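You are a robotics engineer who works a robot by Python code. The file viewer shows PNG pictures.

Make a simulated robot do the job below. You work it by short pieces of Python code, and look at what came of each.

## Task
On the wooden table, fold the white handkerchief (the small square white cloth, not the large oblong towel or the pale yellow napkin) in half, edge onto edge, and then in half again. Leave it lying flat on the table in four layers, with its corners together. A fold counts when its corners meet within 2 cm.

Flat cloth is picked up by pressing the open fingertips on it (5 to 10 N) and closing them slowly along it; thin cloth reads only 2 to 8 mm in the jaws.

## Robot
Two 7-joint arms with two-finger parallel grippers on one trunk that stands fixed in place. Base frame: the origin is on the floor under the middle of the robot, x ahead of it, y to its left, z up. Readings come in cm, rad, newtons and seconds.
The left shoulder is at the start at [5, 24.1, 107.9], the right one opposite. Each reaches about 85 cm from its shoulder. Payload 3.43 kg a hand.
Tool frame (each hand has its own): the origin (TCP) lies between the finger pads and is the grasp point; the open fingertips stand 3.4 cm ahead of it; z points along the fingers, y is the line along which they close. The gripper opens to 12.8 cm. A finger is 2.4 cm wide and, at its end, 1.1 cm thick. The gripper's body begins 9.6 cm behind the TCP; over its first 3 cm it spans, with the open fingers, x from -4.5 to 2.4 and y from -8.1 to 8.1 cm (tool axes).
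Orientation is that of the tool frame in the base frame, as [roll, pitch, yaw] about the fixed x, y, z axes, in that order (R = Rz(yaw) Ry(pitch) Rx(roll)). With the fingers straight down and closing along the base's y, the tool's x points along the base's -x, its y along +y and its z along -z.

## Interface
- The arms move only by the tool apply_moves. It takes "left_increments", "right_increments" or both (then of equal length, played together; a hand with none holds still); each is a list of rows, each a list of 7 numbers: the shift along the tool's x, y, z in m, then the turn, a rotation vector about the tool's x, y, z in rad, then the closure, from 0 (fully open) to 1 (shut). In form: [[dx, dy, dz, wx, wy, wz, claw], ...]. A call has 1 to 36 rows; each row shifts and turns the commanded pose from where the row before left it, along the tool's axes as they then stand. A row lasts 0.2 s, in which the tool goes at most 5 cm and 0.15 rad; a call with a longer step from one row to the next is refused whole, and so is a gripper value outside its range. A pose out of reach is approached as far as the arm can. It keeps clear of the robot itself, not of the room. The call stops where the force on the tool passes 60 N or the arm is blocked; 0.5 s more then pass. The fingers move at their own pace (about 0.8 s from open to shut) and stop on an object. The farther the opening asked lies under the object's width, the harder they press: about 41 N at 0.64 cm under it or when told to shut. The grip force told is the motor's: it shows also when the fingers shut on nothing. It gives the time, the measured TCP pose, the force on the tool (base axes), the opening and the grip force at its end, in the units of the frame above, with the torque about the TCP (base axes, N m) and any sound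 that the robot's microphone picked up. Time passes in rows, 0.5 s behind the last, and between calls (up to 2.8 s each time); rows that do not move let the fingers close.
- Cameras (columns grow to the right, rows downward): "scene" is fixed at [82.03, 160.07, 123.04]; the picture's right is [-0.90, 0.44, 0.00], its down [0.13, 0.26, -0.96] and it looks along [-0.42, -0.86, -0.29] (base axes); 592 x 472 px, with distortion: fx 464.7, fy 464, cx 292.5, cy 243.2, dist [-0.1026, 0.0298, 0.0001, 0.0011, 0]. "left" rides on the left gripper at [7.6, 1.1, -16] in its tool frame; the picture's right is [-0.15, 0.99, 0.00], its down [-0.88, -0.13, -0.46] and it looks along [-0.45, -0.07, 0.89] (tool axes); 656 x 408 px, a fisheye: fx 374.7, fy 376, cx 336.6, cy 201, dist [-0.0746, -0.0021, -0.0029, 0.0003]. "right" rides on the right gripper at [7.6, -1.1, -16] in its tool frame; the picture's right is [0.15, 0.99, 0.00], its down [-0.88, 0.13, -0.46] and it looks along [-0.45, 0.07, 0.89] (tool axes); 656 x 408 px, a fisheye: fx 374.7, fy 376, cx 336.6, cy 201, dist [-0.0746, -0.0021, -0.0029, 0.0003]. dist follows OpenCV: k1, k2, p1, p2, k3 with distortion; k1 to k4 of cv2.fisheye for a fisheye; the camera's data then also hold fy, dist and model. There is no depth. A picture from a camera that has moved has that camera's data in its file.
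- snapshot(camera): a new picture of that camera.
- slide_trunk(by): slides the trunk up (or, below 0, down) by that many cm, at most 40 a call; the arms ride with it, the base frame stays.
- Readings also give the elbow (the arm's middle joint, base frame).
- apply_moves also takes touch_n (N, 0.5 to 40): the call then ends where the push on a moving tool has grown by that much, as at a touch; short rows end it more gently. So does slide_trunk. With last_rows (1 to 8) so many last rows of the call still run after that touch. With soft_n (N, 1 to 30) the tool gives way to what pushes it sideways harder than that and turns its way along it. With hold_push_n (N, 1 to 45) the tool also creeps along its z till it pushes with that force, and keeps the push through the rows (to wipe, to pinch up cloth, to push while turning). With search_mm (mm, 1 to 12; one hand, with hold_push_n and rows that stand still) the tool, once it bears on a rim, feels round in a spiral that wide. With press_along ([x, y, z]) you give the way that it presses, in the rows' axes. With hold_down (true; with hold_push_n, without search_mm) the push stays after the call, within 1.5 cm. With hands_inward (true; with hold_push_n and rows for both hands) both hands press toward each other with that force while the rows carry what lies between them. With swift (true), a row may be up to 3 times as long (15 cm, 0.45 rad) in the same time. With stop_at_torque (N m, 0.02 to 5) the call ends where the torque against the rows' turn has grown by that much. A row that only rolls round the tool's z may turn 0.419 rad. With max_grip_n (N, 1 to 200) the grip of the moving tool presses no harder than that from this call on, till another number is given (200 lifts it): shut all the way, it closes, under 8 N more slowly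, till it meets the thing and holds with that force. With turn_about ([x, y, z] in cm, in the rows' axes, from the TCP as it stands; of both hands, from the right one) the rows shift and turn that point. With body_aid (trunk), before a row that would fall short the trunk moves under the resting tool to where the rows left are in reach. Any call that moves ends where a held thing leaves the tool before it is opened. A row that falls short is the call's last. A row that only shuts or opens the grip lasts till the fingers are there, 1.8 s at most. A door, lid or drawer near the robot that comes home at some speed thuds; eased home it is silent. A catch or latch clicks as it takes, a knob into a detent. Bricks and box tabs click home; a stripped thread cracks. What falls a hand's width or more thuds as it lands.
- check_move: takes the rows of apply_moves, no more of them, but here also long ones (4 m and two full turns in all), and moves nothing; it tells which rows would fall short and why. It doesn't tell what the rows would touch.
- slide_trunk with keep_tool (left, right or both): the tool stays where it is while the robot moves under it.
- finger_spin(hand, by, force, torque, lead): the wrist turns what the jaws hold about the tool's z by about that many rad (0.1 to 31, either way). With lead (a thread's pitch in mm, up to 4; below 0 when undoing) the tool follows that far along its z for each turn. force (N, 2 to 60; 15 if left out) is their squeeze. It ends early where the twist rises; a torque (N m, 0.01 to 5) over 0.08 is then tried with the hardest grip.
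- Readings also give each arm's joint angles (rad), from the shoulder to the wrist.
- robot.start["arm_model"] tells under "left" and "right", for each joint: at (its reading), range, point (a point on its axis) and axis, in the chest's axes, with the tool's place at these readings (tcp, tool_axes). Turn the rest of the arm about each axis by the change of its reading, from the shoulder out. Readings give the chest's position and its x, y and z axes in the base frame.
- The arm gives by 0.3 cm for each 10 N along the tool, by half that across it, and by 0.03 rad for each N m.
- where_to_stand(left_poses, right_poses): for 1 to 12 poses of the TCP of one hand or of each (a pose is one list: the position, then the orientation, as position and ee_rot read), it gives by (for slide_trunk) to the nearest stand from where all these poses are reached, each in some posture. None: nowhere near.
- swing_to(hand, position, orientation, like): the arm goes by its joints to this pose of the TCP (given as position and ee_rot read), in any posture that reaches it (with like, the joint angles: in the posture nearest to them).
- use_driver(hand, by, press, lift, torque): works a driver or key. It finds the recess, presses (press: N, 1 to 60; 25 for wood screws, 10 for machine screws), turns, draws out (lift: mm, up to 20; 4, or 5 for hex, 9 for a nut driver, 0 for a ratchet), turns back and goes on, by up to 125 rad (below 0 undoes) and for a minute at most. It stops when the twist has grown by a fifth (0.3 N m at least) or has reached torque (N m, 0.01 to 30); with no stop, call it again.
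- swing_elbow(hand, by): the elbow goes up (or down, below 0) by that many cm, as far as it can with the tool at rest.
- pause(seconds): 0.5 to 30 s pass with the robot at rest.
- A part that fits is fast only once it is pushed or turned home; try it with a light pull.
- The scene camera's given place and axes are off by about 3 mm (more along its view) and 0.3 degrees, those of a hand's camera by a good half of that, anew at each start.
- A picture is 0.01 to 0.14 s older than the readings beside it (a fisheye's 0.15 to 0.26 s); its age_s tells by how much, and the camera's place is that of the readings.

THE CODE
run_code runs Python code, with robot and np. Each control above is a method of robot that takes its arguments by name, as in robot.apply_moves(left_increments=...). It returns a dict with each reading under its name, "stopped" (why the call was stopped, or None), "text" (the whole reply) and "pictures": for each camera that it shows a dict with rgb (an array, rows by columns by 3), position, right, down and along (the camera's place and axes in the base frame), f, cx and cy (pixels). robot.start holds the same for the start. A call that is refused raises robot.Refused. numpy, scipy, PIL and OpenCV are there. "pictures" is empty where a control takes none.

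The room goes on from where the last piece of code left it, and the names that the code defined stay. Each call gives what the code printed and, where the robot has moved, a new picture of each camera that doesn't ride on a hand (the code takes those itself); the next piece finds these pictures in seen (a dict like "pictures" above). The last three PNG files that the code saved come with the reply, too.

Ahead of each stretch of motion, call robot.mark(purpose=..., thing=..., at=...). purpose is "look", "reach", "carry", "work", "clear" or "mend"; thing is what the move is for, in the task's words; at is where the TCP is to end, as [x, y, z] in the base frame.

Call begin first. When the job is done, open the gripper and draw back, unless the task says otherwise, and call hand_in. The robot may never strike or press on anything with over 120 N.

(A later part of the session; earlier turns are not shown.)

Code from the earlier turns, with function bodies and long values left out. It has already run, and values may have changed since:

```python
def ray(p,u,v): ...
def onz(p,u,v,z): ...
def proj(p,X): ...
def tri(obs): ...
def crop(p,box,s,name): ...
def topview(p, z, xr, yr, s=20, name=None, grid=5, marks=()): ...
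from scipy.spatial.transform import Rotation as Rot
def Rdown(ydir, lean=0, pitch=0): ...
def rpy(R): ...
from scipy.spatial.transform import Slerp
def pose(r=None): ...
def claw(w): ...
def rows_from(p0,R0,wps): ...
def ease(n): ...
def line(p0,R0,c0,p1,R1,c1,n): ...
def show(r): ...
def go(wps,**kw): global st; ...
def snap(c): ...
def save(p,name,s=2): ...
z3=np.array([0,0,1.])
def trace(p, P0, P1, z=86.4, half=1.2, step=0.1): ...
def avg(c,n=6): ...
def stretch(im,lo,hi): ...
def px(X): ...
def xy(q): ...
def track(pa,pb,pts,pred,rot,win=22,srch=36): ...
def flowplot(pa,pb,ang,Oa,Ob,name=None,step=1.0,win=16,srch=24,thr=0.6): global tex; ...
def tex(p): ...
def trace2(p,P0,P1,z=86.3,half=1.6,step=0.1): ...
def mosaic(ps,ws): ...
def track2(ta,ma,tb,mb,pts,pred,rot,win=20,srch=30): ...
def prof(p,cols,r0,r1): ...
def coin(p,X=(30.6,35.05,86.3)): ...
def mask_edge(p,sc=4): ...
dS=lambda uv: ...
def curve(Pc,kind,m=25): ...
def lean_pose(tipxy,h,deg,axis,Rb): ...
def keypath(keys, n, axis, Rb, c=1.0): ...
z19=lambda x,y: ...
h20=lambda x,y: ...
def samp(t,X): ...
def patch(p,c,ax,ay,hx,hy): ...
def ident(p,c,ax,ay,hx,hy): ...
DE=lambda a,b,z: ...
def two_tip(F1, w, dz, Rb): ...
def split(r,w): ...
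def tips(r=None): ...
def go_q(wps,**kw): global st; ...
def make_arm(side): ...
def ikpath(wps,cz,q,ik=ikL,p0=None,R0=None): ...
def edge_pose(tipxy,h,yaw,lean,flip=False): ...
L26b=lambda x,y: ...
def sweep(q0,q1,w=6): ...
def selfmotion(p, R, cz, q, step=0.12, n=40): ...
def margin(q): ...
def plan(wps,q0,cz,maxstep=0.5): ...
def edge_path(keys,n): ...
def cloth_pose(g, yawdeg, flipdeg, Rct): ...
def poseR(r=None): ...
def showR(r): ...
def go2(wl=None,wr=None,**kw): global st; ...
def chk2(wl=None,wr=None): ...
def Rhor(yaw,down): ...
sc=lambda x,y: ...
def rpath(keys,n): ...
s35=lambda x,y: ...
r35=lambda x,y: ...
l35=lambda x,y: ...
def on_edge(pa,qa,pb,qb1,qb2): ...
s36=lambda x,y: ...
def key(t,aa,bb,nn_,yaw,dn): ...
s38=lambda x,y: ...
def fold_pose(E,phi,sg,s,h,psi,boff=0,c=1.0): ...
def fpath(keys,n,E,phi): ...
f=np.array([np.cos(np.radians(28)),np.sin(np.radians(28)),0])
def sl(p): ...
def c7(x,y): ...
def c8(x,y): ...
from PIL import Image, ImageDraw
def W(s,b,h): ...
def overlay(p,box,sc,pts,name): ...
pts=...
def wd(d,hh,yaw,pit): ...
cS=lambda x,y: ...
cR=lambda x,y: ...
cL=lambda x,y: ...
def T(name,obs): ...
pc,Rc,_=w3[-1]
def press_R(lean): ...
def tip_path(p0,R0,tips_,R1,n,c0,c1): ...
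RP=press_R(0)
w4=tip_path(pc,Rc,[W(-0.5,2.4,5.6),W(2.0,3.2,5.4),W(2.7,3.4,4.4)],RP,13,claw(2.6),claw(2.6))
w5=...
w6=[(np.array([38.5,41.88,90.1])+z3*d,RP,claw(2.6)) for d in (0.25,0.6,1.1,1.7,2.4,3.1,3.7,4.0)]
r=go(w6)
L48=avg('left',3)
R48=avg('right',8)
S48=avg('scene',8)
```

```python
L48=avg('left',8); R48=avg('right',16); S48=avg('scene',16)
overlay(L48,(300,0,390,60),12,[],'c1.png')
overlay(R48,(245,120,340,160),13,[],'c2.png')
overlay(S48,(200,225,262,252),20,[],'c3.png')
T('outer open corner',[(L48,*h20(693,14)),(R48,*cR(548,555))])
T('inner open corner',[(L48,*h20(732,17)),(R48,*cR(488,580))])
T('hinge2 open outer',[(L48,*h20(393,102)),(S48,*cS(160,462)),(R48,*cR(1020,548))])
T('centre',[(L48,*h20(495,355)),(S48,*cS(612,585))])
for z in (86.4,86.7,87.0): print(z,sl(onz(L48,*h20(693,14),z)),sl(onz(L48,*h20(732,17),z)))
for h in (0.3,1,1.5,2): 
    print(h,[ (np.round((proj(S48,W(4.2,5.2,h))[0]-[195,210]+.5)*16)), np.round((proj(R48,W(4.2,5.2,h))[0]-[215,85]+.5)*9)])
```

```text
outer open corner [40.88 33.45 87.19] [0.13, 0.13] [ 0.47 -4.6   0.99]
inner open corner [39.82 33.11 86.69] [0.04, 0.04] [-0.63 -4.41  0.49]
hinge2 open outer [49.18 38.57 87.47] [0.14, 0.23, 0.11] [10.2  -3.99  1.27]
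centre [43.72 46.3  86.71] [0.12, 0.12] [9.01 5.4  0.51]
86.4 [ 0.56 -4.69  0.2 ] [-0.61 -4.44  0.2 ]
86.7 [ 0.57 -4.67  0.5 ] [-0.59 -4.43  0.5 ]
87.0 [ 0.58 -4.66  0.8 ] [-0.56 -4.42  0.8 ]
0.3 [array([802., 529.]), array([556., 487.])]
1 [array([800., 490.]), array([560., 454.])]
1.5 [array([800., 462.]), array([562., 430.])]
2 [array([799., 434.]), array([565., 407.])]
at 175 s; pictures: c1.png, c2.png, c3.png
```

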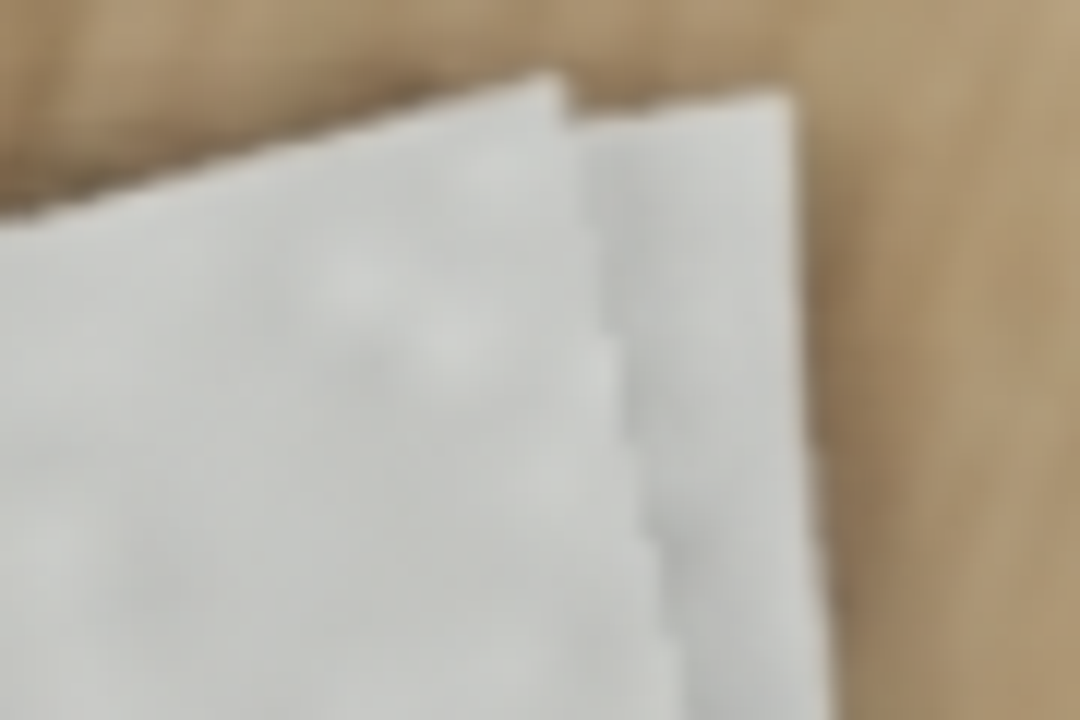

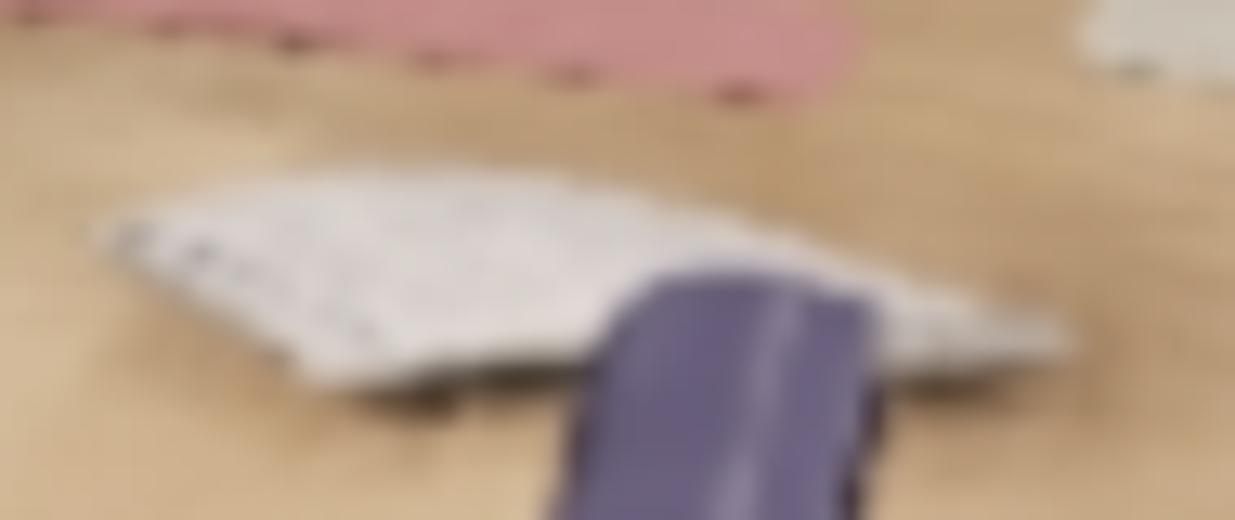

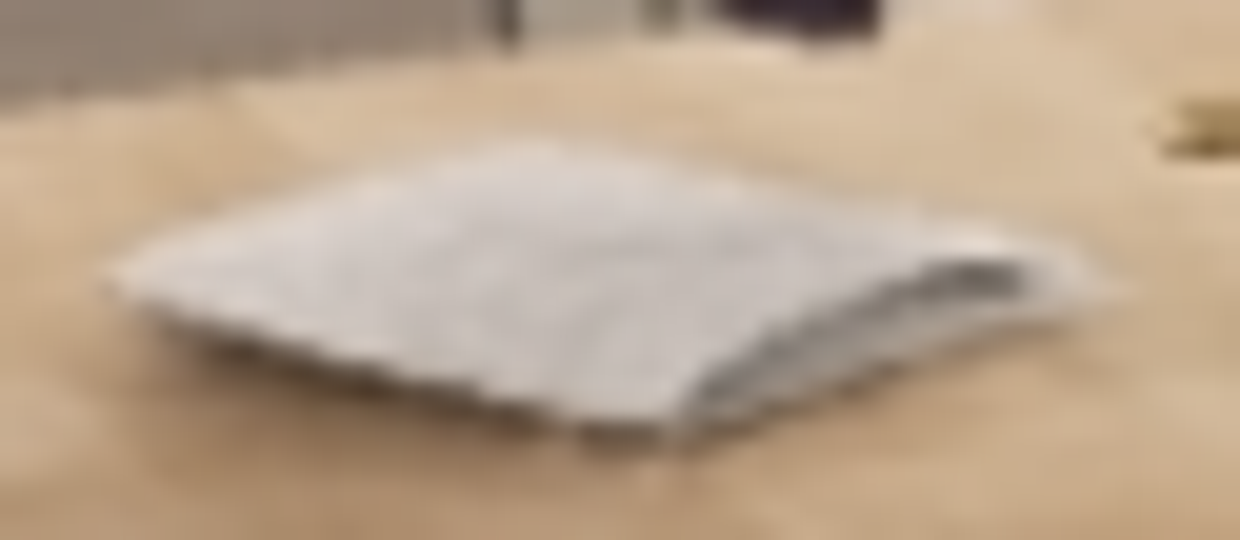

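```python
p0=w6[-1][0]
p1=p0+np.array([-4.0,3.0,11.0])
R1=Rot.from_rotvec(-f*np.radians(12)).as_matrix()@RP
S=Slerp([0,1],Rot.from_matrix([RP,R1]))
w7=[(p0+(p1-p0)*t,S(min(1,float(t))).as_matrix(),claw(2.6)*(1-min(1,1.2*t))) for t in ease(9)]
ok=chk2(w7,None)
if ok:
    robot.mark(purpose='clear',thing='white handkerchief',at=[float(x) for x in p1])
    r=go(w7); show(r)
    L49=avg('left',8); save(L49,'L49.png',2)
    topview(L49,86.8,(32,52),(29,49),s=40,name='top49.png')
    S49=avg('scene',10); overlay(S49,(200,225,262,252),20,[],'c3.png')
```

```text
every row is in reach
stopped None; clock 177.2; left_position [34.48, 44.7, 105.26]; left_ee_rot [-3.139, -0.209, -1.079]; left_wrist_force [0.1, 0.6, 0.6]; left_torque [0.01, 0.0, 0.0]; left_width 12.71; left_grip_force 0.1; left_joint angles [-0.398, 1.672, 1.007, 1.747, 1.957, -1.99, 2.45]; left_elbow [7.77, 54.99, 111.57]; chest position [-0.08, -0.03, 107.58]; 
stopped None; clock 177.2; left_position [34.48, 44.7, 105.26]; left_ee_rot [-3.139, -0.209, -1.079]; left_wrist_force [0.1, 0.6, 0.6]; left_torque [0.01, 0.0, 0.0]; left_width 12.71; left_grip_force 0.1; left_joint angles [-0.398, 1.672, 1.007, 1.747, 1.957, -1.99, 2.45]; left_elbow [7.77, 54.99, 111.57]; chest position [-0.08, -0.03, 107.58];
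at 177 s; pictures: scene, L49.png, top49.png, c3.png
```

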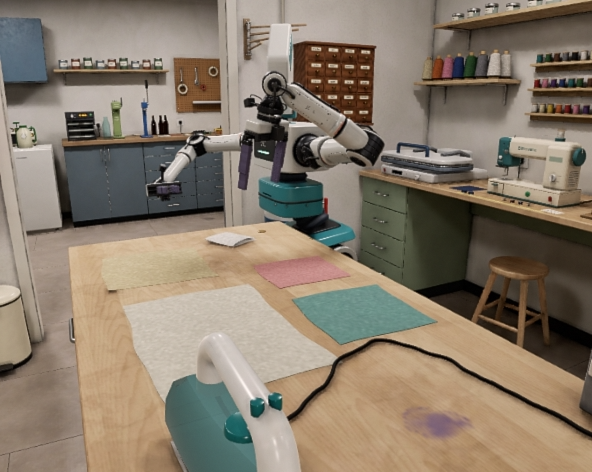

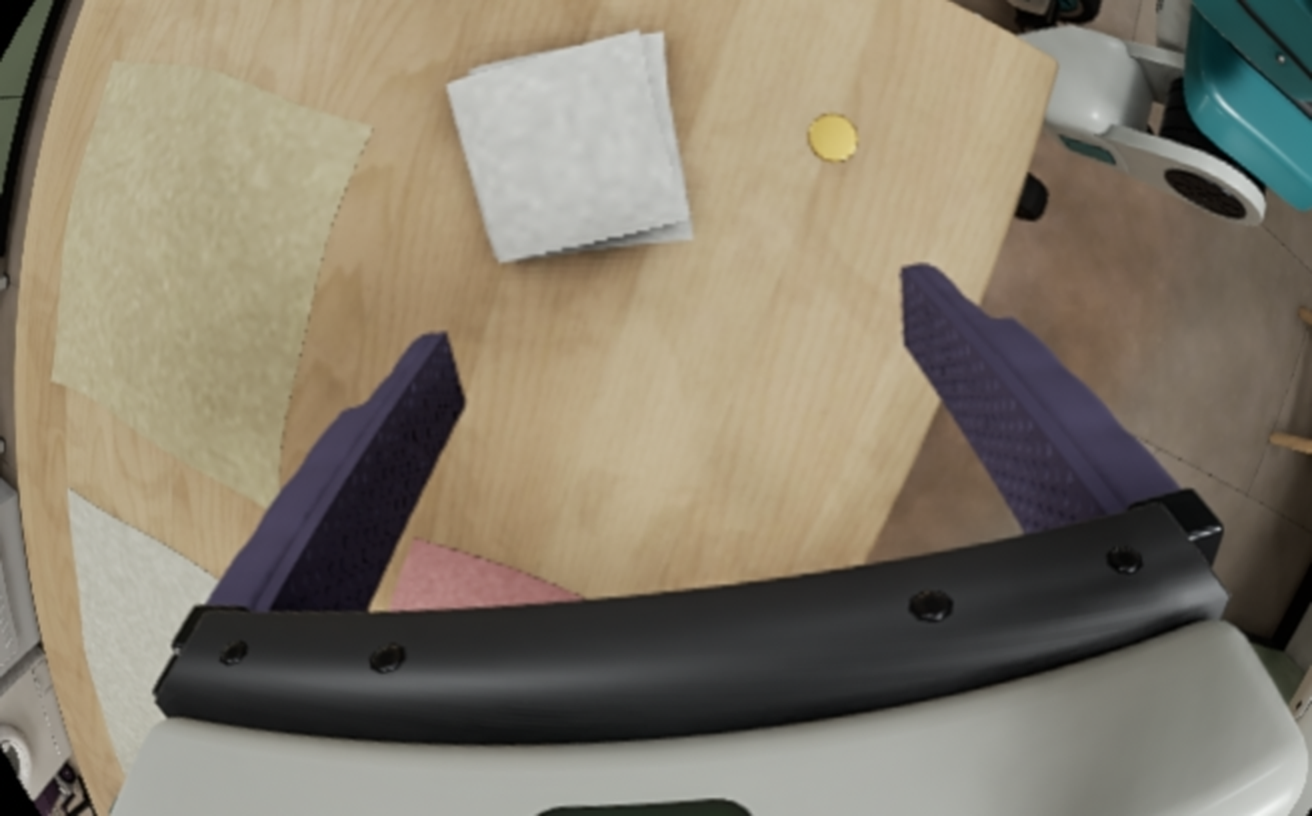

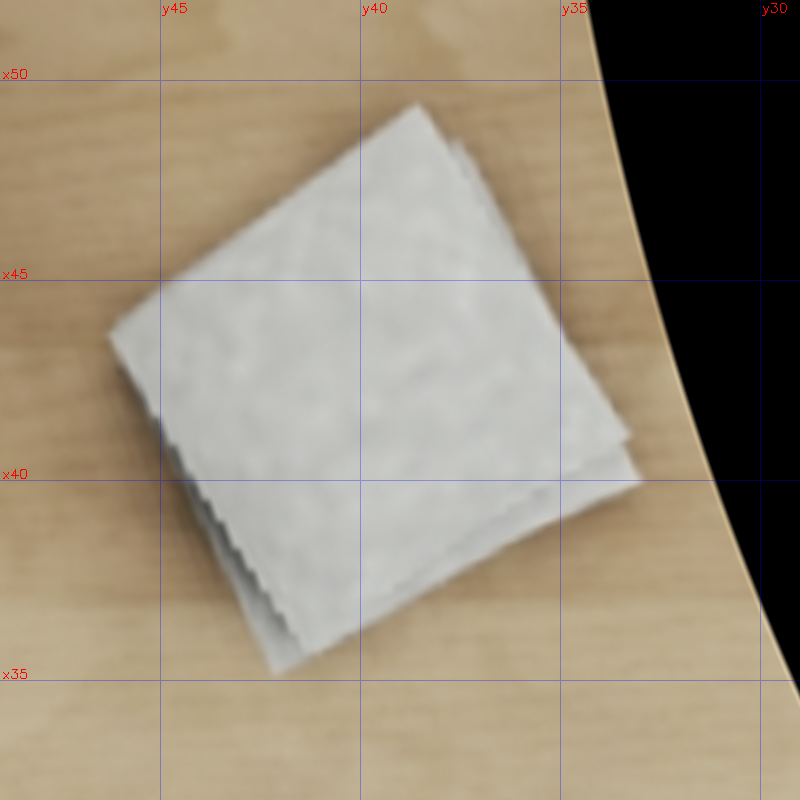

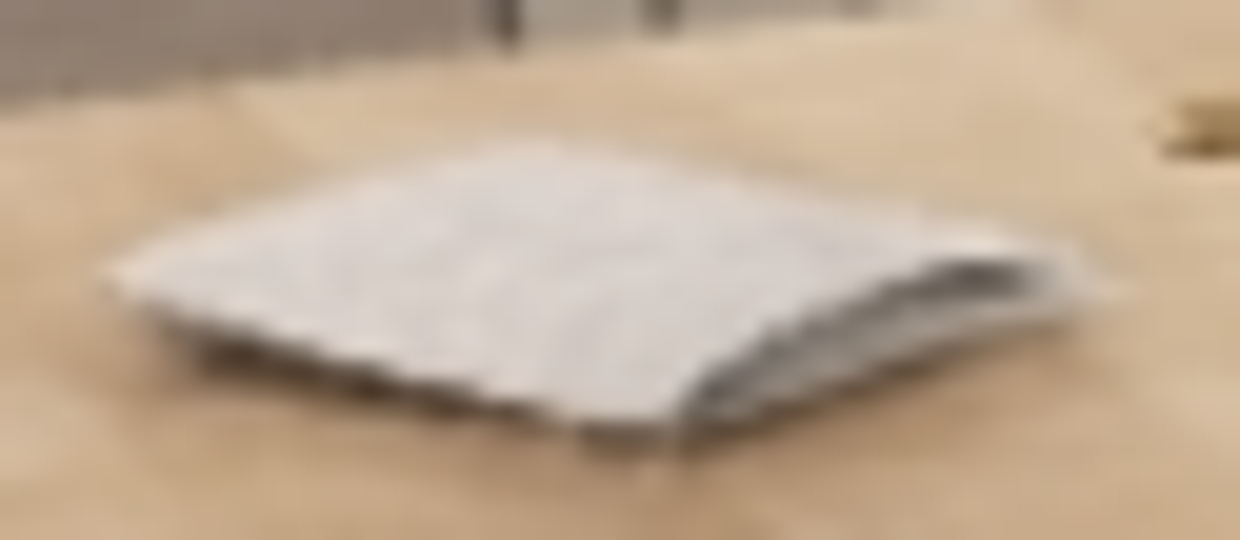

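```python
a=robot.start['pictures']['scene']['rgb'][200:472,40:480]; b=np.clip(S49['rgb'],0,255).astype(np.uint8)[200:472,40:480]
Image.fromarray(np.vstack([a,b])).resize((880,1088),Image.BICUBIC).save('cmp.png')
print('fold-side corners',sl(onz(L49,*h20(688,220),86.85)),sl(onz(L49,*h20(693,239),86.45)))
print('top corners',sl(onz(L49,*h20(639,31),87.1)),sl(onz(L49,*h20(663,33),86.8)))
print('hinge ends',sl(onz(L49,*h20(446,83),87.4)),sl(onz(L49,*h20(470,68),87.2)))
print('coin',onz(L49,*h20(833,137),86.35))
R49=avg('right',24)
g=R49['rgb'][125:160,245:300].astype(float); g=(g-90)/(235-90)*255
Image.fromarray(np.clip(g,0,255).astype(np.uint8)).resize((55*20,35*20),Image.LANCZOS).save('c2.png')
```

```text
fold-side corners [-0.44  4.85  0.65] [-0.55  5.8   0.25]
top corners [ 0.53 -4.74  0.9 ] [-0.57 -4.53  0.6 ]
hinge ends [10.21 -4.02  1.2 ] [ 8.94 -4.54  1.  ]
coin [30.5086005  34.96275452 86.35      ]
at 177 s; pictures: cmp.png, c2.png
```

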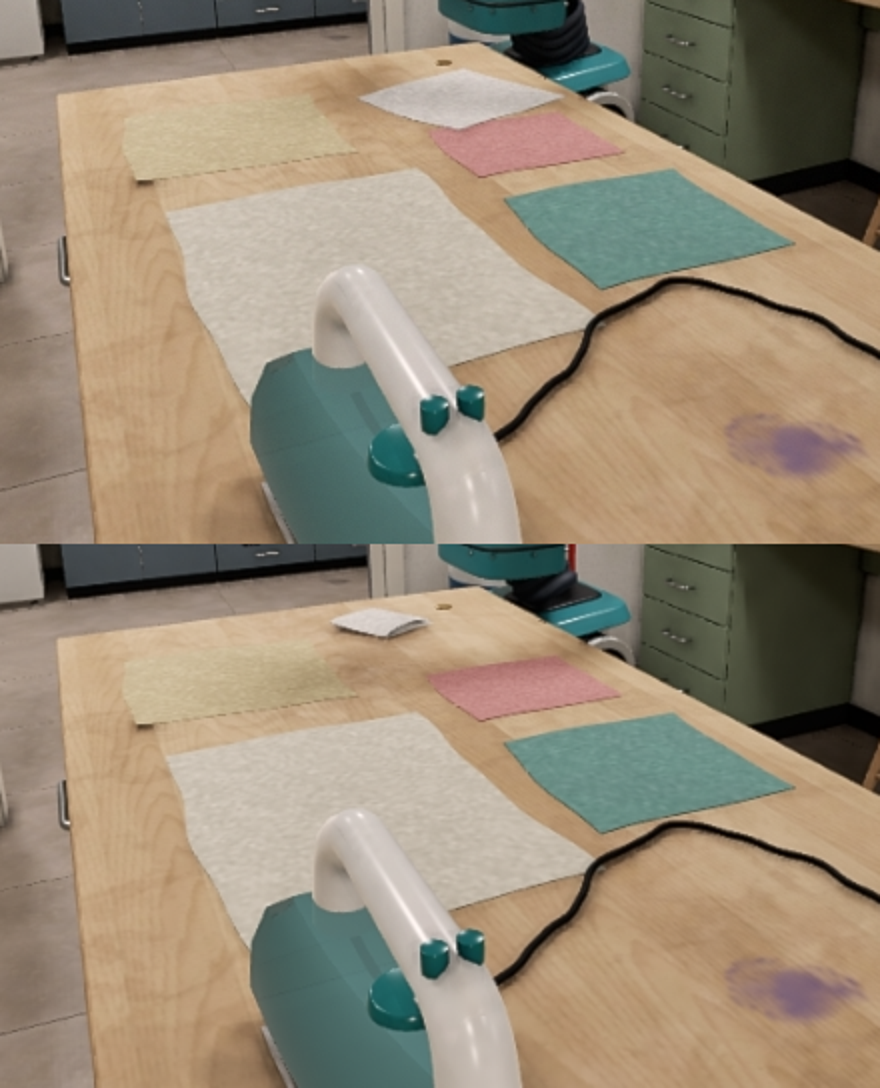

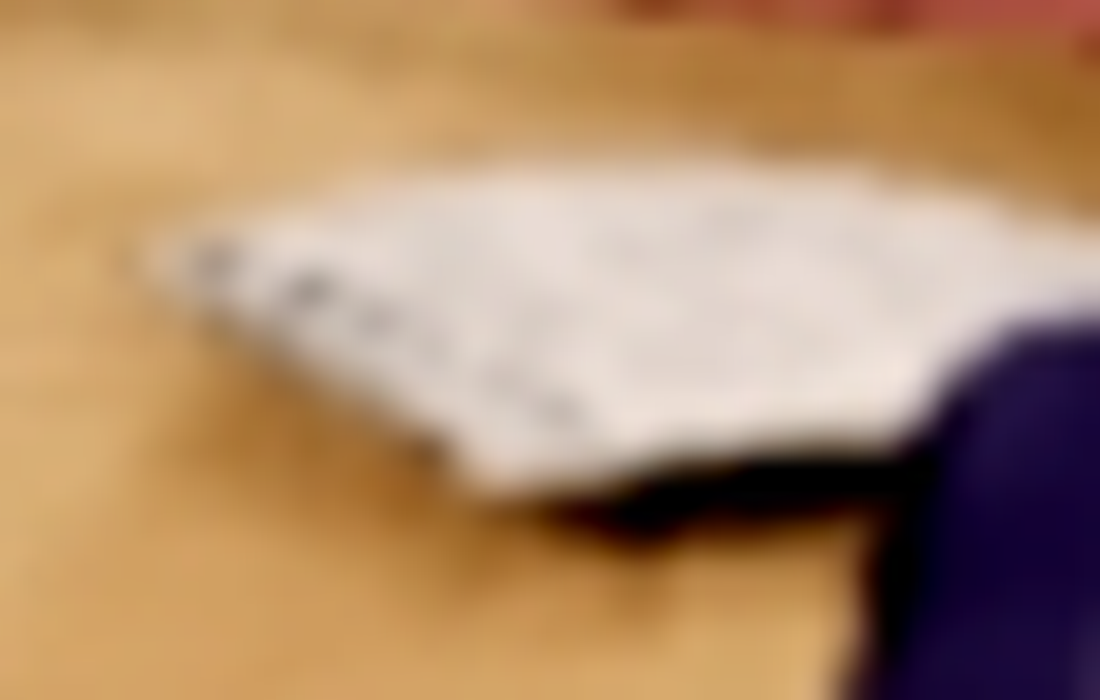

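Request:
hand_in()

```text
Handed in.
```

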